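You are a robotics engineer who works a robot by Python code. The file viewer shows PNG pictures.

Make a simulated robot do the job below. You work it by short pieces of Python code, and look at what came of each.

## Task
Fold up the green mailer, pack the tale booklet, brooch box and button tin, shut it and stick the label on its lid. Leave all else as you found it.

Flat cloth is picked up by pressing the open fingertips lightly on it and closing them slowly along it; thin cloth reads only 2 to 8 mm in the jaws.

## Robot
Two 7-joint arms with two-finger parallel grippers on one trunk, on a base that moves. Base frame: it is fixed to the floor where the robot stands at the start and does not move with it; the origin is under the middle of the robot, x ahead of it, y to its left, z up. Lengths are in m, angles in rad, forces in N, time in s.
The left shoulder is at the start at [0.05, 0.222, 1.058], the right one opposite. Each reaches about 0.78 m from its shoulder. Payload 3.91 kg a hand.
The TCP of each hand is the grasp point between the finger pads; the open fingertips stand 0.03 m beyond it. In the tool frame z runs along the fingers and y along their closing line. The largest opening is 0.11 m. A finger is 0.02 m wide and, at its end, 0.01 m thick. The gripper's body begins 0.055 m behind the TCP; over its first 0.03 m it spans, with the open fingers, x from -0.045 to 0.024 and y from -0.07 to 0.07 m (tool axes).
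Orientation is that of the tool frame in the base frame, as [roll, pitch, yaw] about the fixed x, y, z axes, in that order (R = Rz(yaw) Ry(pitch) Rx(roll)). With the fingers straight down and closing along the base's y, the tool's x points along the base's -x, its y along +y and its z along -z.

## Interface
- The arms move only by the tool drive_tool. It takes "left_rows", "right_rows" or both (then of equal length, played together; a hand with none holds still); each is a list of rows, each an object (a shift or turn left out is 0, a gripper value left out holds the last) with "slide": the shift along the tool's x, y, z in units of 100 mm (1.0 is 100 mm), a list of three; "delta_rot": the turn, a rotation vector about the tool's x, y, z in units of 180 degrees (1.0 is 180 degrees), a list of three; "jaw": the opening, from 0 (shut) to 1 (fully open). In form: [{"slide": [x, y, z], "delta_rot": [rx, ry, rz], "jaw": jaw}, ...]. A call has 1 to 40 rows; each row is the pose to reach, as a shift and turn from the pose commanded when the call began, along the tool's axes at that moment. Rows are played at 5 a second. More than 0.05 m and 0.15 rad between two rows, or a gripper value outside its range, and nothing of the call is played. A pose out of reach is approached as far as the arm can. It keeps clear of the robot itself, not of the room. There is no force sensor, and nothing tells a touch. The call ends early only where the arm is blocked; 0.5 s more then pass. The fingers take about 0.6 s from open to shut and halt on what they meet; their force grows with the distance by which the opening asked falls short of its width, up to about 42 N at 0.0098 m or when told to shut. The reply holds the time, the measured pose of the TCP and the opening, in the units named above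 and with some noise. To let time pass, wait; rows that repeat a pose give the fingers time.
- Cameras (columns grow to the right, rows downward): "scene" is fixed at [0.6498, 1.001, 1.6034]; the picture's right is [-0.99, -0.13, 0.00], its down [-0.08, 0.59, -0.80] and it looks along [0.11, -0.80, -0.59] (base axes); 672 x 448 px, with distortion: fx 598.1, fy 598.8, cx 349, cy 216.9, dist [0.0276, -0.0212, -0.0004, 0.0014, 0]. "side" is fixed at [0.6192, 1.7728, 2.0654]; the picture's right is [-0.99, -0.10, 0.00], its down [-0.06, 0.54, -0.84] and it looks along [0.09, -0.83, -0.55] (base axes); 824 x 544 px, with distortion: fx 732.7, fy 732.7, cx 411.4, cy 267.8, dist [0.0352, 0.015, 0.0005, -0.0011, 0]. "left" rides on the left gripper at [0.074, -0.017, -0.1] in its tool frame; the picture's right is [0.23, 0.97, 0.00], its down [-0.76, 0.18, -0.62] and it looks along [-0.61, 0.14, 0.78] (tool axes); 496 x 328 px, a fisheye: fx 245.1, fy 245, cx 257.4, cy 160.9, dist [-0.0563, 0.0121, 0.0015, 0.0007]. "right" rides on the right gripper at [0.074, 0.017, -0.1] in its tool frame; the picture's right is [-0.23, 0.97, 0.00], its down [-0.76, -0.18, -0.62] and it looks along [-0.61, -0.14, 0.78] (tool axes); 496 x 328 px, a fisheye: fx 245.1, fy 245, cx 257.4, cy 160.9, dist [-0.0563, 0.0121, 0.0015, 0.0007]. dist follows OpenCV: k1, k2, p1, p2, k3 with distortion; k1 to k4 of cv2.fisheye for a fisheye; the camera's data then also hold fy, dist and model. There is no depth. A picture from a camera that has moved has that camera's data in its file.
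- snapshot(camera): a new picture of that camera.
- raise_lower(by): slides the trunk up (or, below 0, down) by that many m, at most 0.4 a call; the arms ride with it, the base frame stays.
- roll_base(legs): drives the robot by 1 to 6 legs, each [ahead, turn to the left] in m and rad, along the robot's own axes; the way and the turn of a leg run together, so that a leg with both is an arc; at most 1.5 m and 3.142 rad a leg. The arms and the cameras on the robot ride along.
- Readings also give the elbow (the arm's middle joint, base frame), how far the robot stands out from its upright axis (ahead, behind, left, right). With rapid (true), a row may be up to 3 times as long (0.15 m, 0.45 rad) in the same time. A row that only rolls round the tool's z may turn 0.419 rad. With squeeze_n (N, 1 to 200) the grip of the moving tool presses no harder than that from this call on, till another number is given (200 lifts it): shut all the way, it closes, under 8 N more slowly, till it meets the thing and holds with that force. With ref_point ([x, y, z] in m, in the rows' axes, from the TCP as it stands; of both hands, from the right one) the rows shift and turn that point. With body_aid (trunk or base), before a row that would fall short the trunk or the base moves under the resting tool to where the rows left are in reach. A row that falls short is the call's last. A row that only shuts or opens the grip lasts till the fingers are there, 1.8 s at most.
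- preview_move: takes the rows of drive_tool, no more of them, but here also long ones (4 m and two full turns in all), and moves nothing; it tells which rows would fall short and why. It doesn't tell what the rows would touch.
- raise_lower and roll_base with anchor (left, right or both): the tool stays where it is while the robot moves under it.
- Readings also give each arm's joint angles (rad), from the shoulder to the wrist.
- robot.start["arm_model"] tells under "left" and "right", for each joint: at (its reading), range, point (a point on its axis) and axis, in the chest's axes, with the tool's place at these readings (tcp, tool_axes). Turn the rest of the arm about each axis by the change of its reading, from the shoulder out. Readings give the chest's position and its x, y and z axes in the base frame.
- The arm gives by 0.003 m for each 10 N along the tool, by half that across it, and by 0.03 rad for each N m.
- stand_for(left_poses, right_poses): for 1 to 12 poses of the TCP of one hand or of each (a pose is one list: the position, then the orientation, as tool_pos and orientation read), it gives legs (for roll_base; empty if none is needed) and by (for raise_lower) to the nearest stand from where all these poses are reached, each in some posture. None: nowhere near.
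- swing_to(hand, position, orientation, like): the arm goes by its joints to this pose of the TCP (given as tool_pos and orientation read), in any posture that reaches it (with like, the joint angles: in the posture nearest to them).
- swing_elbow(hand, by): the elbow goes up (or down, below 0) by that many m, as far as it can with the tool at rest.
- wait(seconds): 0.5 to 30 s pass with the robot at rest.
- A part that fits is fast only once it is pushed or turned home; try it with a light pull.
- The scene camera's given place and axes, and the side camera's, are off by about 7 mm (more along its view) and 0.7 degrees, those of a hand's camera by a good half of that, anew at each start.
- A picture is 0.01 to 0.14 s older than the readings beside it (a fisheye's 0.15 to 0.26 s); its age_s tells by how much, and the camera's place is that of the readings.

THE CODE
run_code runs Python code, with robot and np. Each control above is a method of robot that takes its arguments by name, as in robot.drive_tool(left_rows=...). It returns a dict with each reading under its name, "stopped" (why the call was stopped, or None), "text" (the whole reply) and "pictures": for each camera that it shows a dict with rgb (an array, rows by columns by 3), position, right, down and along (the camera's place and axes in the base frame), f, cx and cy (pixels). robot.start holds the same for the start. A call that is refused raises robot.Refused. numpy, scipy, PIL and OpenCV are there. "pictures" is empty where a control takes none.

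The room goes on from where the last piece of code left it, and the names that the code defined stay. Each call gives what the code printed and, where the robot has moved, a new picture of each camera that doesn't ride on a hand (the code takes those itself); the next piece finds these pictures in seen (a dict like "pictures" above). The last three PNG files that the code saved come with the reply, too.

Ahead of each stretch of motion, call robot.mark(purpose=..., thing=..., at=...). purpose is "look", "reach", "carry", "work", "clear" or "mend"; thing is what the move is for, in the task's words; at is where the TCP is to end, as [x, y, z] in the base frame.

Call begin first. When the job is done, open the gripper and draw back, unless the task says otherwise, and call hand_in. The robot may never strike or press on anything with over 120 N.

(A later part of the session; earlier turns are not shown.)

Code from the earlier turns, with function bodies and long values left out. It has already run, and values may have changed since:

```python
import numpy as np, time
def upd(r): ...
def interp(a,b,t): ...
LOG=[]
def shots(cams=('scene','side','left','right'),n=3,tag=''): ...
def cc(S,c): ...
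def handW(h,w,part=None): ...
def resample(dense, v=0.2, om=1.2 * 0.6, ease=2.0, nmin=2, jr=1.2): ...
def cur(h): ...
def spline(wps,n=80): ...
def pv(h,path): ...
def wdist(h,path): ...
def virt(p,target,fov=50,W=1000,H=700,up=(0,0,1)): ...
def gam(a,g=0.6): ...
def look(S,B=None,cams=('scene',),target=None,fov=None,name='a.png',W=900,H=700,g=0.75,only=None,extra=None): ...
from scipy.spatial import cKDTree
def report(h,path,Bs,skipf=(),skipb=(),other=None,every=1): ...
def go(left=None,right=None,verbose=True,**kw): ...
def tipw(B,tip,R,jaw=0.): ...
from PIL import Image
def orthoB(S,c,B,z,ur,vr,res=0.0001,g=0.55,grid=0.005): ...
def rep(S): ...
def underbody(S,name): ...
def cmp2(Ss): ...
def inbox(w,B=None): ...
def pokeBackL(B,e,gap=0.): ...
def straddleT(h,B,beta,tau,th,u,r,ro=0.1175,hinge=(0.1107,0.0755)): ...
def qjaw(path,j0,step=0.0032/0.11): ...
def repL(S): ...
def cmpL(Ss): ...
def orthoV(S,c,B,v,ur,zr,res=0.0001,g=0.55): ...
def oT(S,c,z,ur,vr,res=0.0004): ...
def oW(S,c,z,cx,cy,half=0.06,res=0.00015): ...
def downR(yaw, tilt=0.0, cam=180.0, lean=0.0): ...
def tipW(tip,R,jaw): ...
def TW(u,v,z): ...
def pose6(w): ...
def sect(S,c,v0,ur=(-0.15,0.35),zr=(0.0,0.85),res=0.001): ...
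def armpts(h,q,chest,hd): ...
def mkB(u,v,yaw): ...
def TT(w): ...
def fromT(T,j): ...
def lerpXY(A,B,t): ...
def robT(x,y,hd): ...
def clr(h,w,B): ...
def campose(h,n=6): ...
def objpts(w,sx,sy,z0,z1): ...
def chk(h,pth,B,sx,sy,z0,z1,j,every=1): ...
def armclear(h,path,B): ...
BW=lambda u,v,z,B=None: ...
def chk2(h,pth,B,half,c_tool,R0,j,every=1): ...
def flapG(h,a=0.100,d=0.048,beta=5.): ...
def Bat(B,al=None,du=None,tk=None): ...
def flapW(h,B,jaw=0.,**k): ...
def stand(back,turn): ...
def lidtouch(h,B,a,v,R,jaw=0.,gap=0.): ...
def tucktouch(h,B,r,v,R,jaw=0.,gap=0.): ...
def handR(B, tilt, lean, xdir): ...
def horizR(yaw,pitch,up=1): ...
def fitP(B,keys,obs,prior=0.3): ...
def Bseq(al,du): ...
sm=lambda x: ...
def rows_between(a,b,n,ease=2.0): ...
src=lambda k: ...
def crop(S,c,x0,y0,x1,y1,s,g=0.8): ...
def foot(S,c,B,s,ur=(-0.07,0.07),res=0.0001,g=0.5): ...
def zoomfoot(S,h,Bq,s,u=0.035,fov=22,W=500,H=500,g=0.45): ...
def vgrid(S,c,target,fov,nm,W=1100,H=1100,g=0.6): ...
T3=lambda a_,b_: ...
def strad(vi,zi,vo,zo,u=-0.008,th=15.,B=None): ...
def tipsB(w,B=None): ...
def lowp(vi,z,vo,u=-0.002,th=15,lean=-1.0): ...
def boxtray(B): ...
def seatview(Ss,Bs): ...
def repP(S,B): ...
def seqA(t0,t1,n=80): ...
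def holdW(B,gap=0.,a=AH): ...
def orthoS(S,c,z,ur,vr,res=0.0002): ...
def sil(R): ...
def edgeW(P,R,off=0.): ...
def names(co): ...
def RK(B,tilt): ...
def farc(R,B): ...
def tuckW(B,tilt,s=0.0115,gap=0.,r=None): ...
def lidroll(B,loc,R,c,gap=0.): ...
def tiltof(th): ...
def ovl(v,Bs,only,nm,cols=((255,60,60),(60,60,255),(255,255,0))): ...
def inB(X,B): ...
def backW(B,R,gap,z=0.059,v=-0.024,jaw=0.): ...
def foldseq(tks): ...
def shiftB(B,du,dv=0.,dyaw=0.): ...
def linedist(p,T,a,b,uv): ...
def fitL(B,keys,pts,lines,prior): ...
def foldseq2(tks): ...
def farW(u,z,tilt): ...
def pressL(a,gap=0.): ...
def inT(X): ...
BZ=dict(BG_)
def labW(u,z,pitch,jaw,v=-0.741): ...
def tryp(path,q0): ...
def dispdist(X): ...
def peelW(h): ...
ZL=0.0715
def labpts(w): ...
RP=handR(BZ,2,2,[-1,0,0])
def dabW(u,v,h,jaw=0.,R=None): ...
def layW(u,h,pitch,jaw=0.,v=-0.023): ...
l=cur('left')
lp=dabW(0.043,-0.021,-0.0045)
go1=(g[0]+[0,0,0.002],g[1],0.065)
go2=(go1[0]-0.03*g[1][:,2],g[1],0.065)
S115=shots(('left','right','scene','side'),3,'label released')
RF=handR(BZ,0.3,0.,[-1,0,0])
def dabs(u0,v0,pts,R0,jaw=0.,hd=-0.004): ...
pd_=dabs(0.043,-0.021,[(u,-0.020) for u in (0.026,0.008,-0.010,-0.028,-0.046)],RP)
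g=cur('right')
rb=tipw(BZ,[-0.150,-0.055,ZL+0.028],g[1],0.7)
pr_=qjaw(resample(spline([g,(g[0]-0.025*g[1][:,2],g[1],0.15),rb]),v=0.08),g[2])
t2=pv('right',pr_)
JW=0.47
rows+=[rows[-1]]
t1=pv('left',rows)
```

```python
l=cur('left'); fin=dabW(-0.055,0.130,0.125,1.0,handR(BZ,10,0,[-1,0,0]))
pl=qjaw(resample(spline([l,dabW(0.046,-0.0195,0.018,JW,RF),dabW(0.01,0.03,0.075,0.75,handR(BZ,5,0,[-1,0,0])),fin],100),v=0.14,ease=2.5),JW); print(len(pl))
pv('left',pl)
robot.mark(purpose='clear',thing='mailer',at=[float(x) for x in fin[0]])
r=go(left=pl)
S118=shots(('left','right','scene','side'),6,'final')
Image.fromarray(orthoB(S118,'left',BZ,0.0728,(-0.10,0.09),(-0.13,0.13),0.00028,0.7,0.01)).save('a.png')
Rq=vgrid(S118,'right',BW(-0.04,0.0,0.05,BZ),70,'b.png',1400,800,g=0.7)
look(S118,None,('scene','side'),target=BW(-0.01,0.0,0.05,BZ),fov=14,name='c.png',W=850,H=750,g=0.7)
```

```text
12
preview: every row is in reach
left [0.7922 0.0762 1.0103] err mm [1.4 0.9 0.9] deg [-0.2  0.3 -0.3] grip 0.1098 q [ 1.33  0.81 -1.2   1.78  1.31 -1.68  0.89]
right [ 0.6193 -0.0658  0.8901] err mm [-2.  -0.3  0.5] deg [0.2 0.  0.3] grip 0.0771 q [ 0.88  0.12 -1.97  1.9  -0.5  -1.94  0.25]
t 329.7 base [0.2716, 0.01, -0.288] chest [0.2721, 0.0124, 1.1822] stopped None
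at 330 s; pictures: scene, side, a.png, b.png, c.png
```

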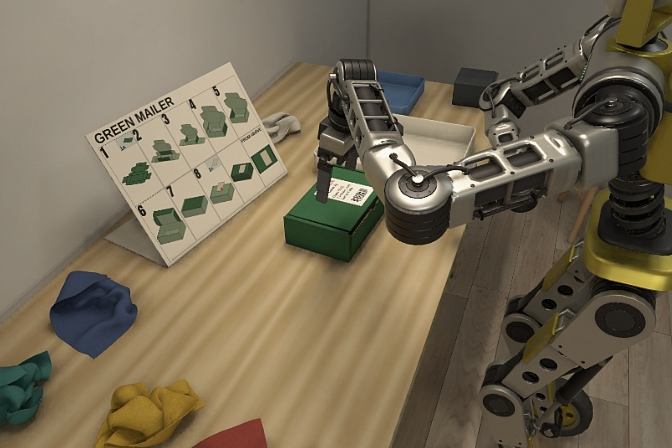

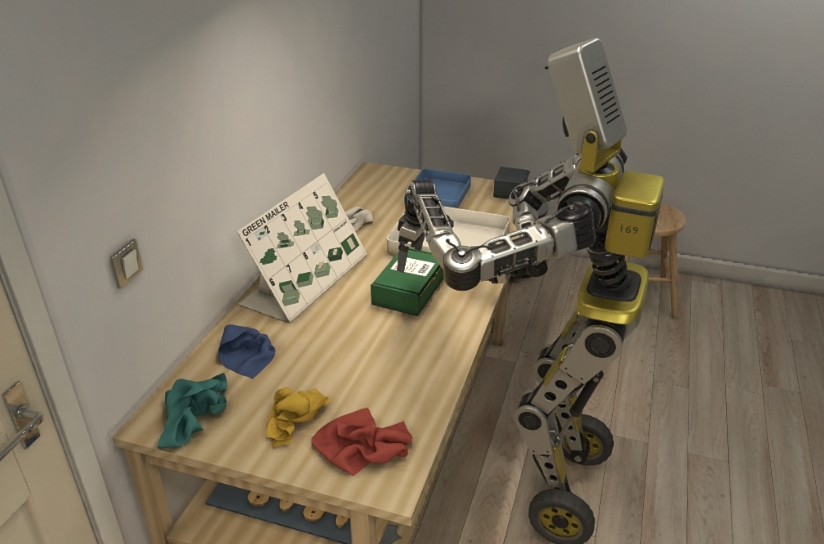

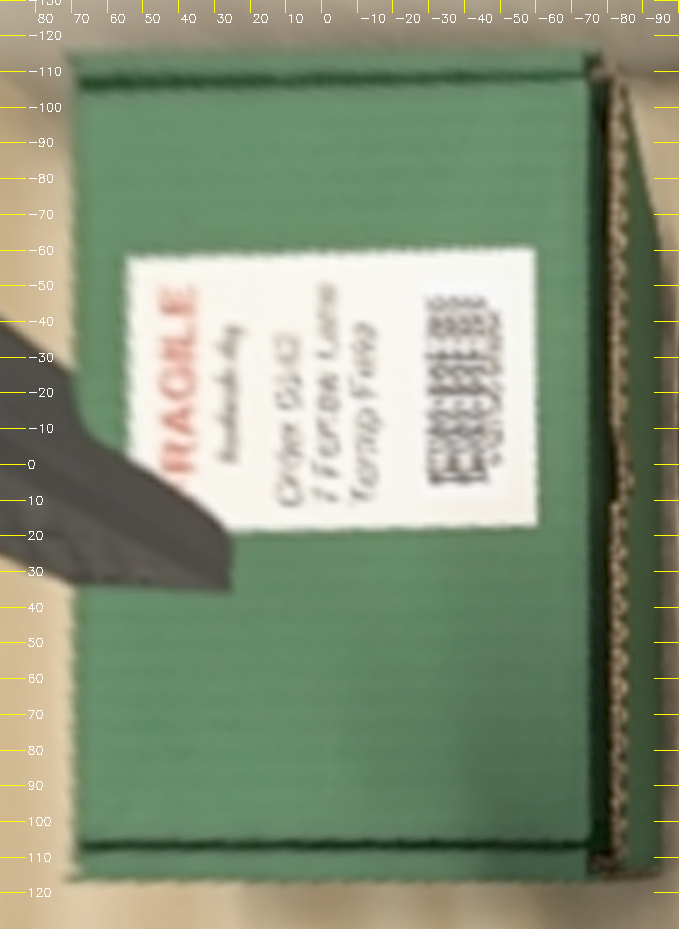

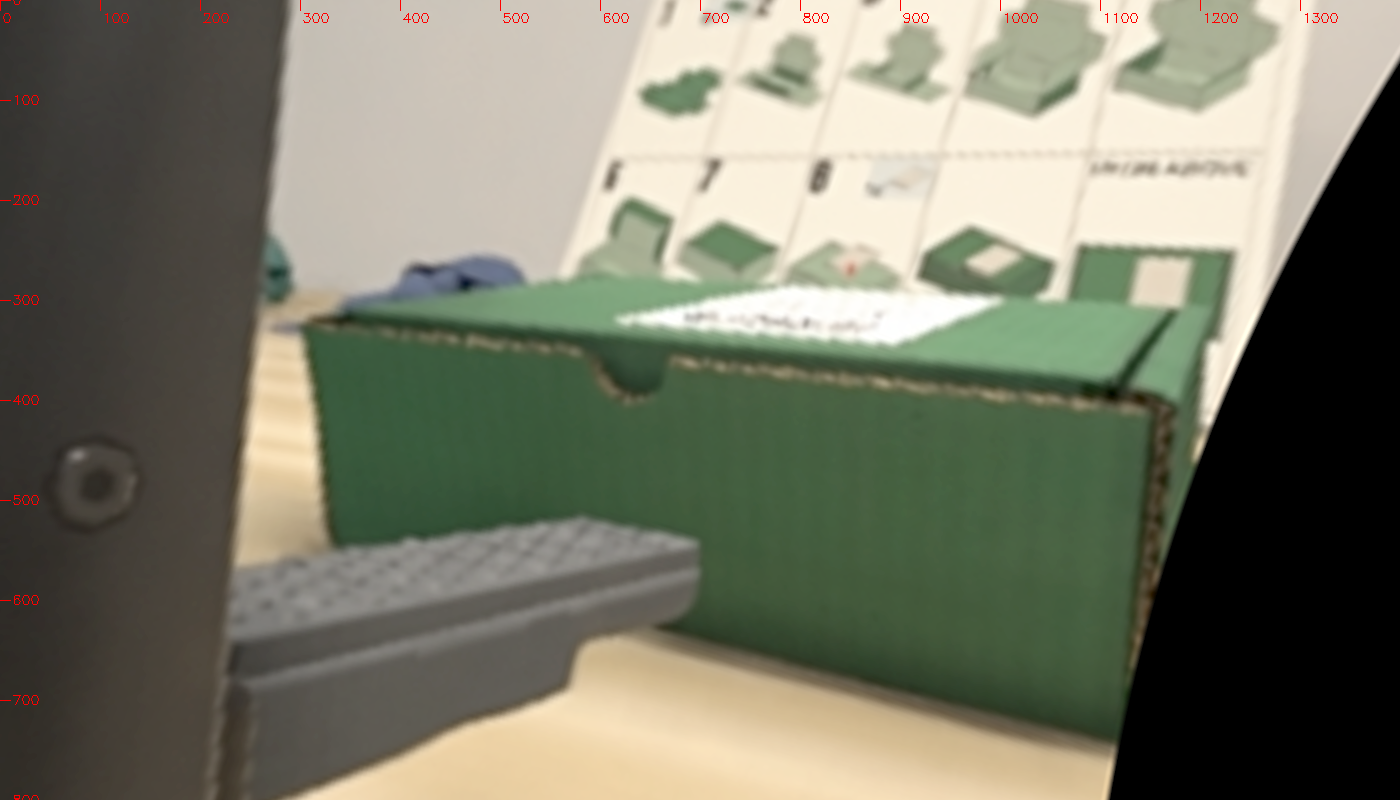

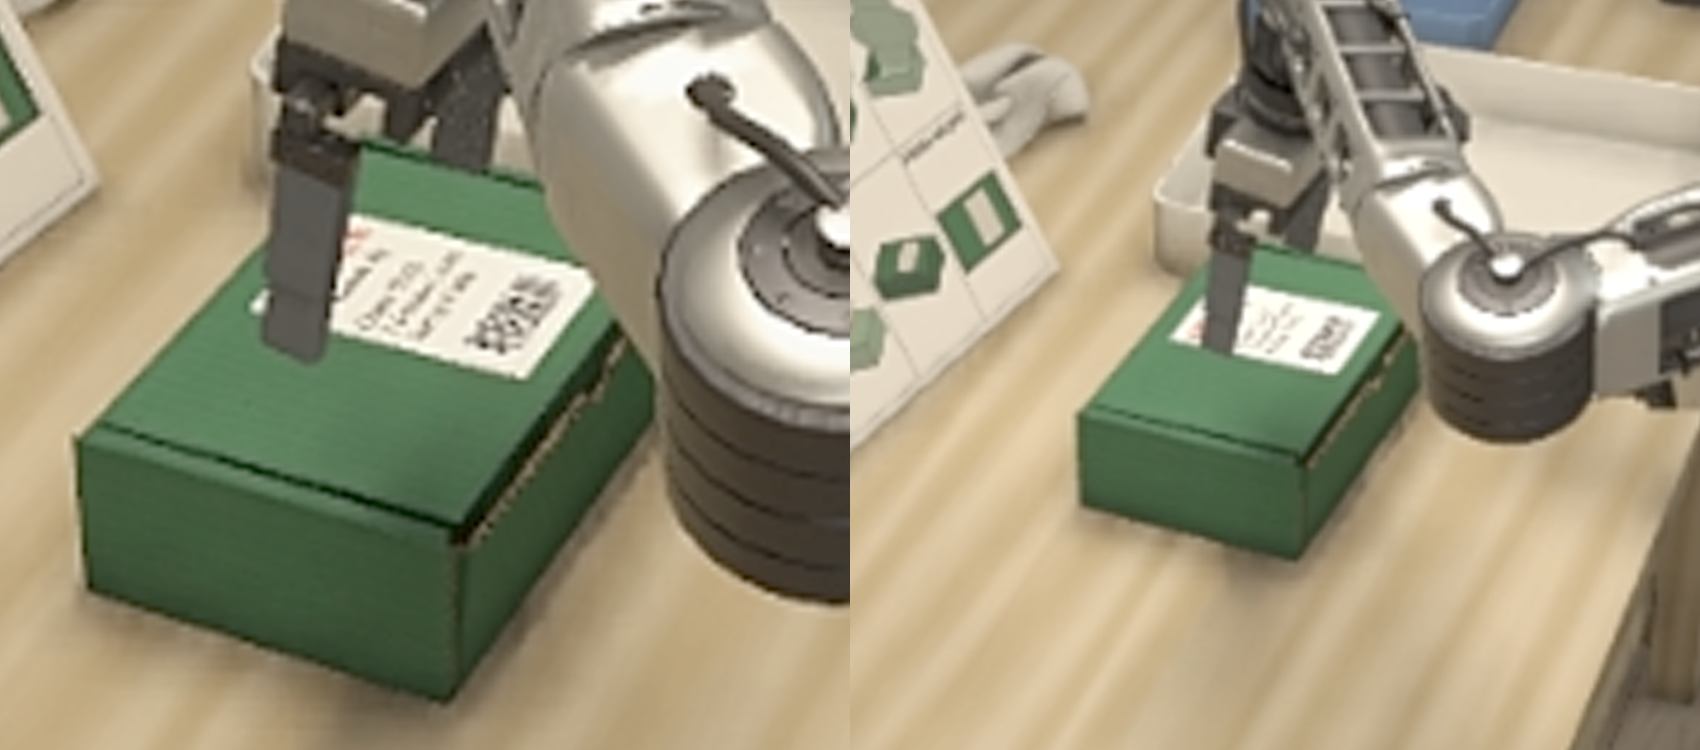

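```python
r=robot.wait(seconds=6); upd(r)
S119=shots(('left','right','scene','side'),6,'after wait')
a_=virt(cc(S118,'right'),BW(-0.06,-0.06,0.065,BZ),40,850,450,(0,0,1)); b_=virt(cc(S119,'right'),BW(-0.06,-0.06,0.065,BZ),40,850,450,(0,0,1))
Image.fromarray(np.hstack([gam(a_['rgb'],0.7),gam(b_['rgb'],0.7)])).save('a.png')
S0_=LOG[0]
Image.fromarray(np.vstack([np.hstack([S0_[c]['rgb'],S119[c]['rgb']]) for c in('side',)])).save('b.png')
A=S0_['scene']['rgb'].astype(float); B_=S119['scene']['rgb'].astype(float)
Image.fromarray(np.hstack([S0_['scene']['rgb'],S119['scene']['rgb'],np.clip(np.abs(A-B_*A.mean()/B_.mean())*3,0,255).astype(np.uint8)])).save('c.png')
```

```text
at 336 s; pictures: scene, side, a.png, b.png
```

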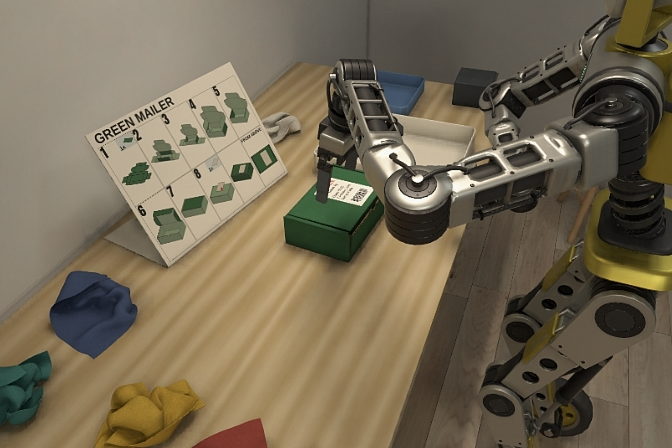

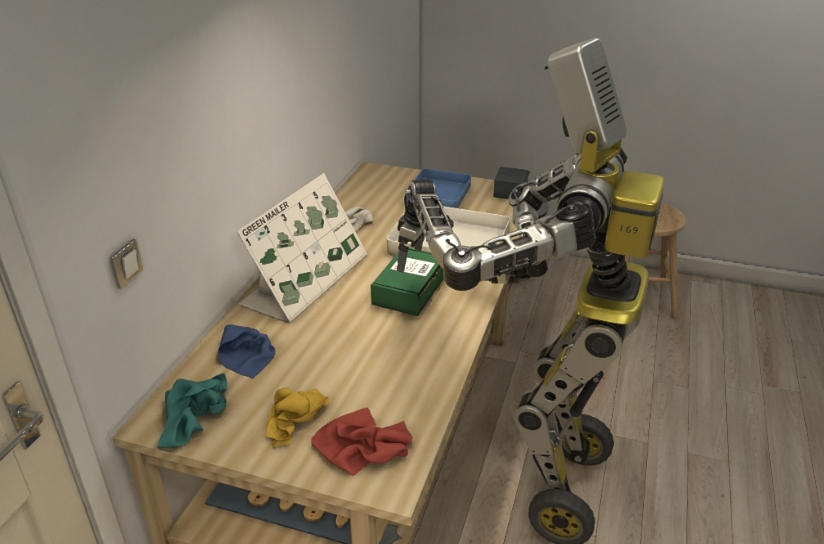

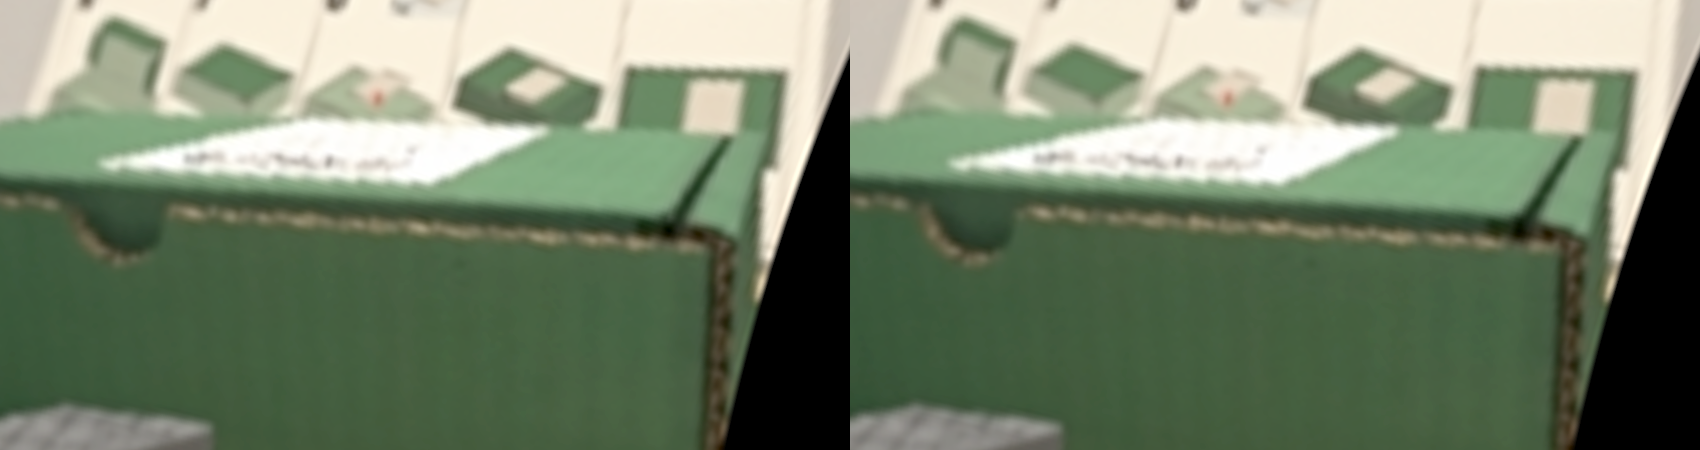

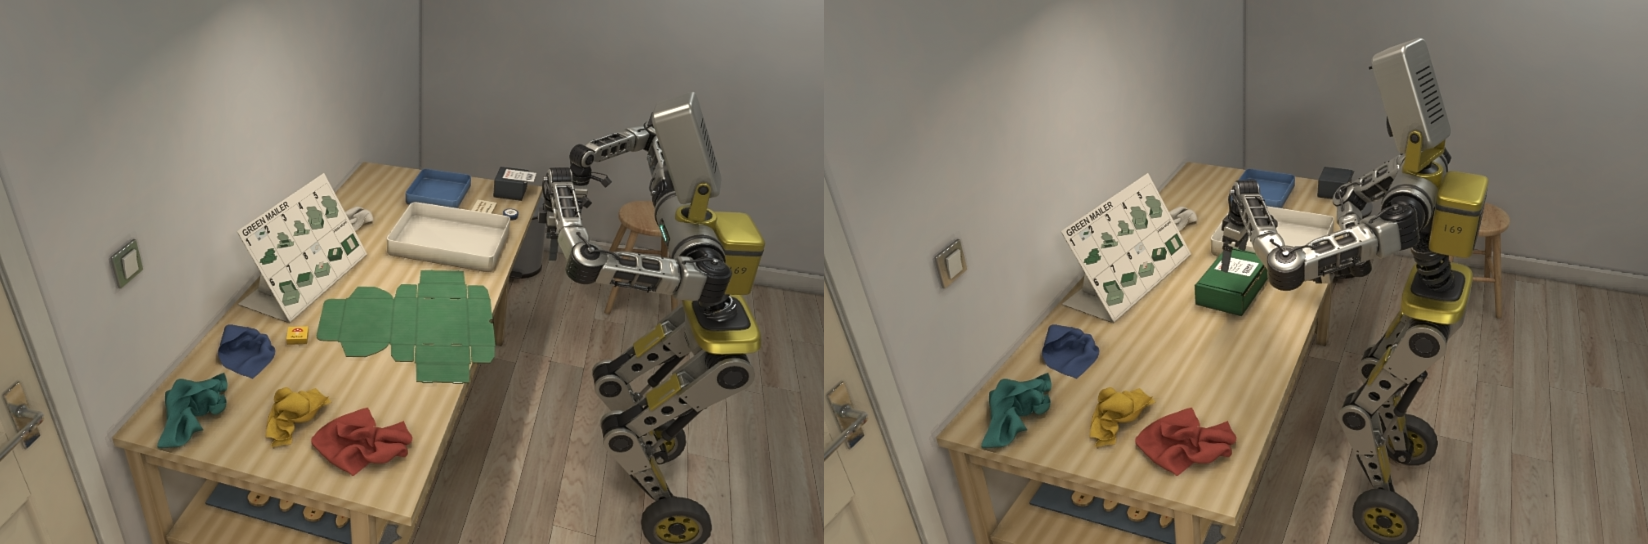

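Request:
hand_in()

```text
Handed in.
```

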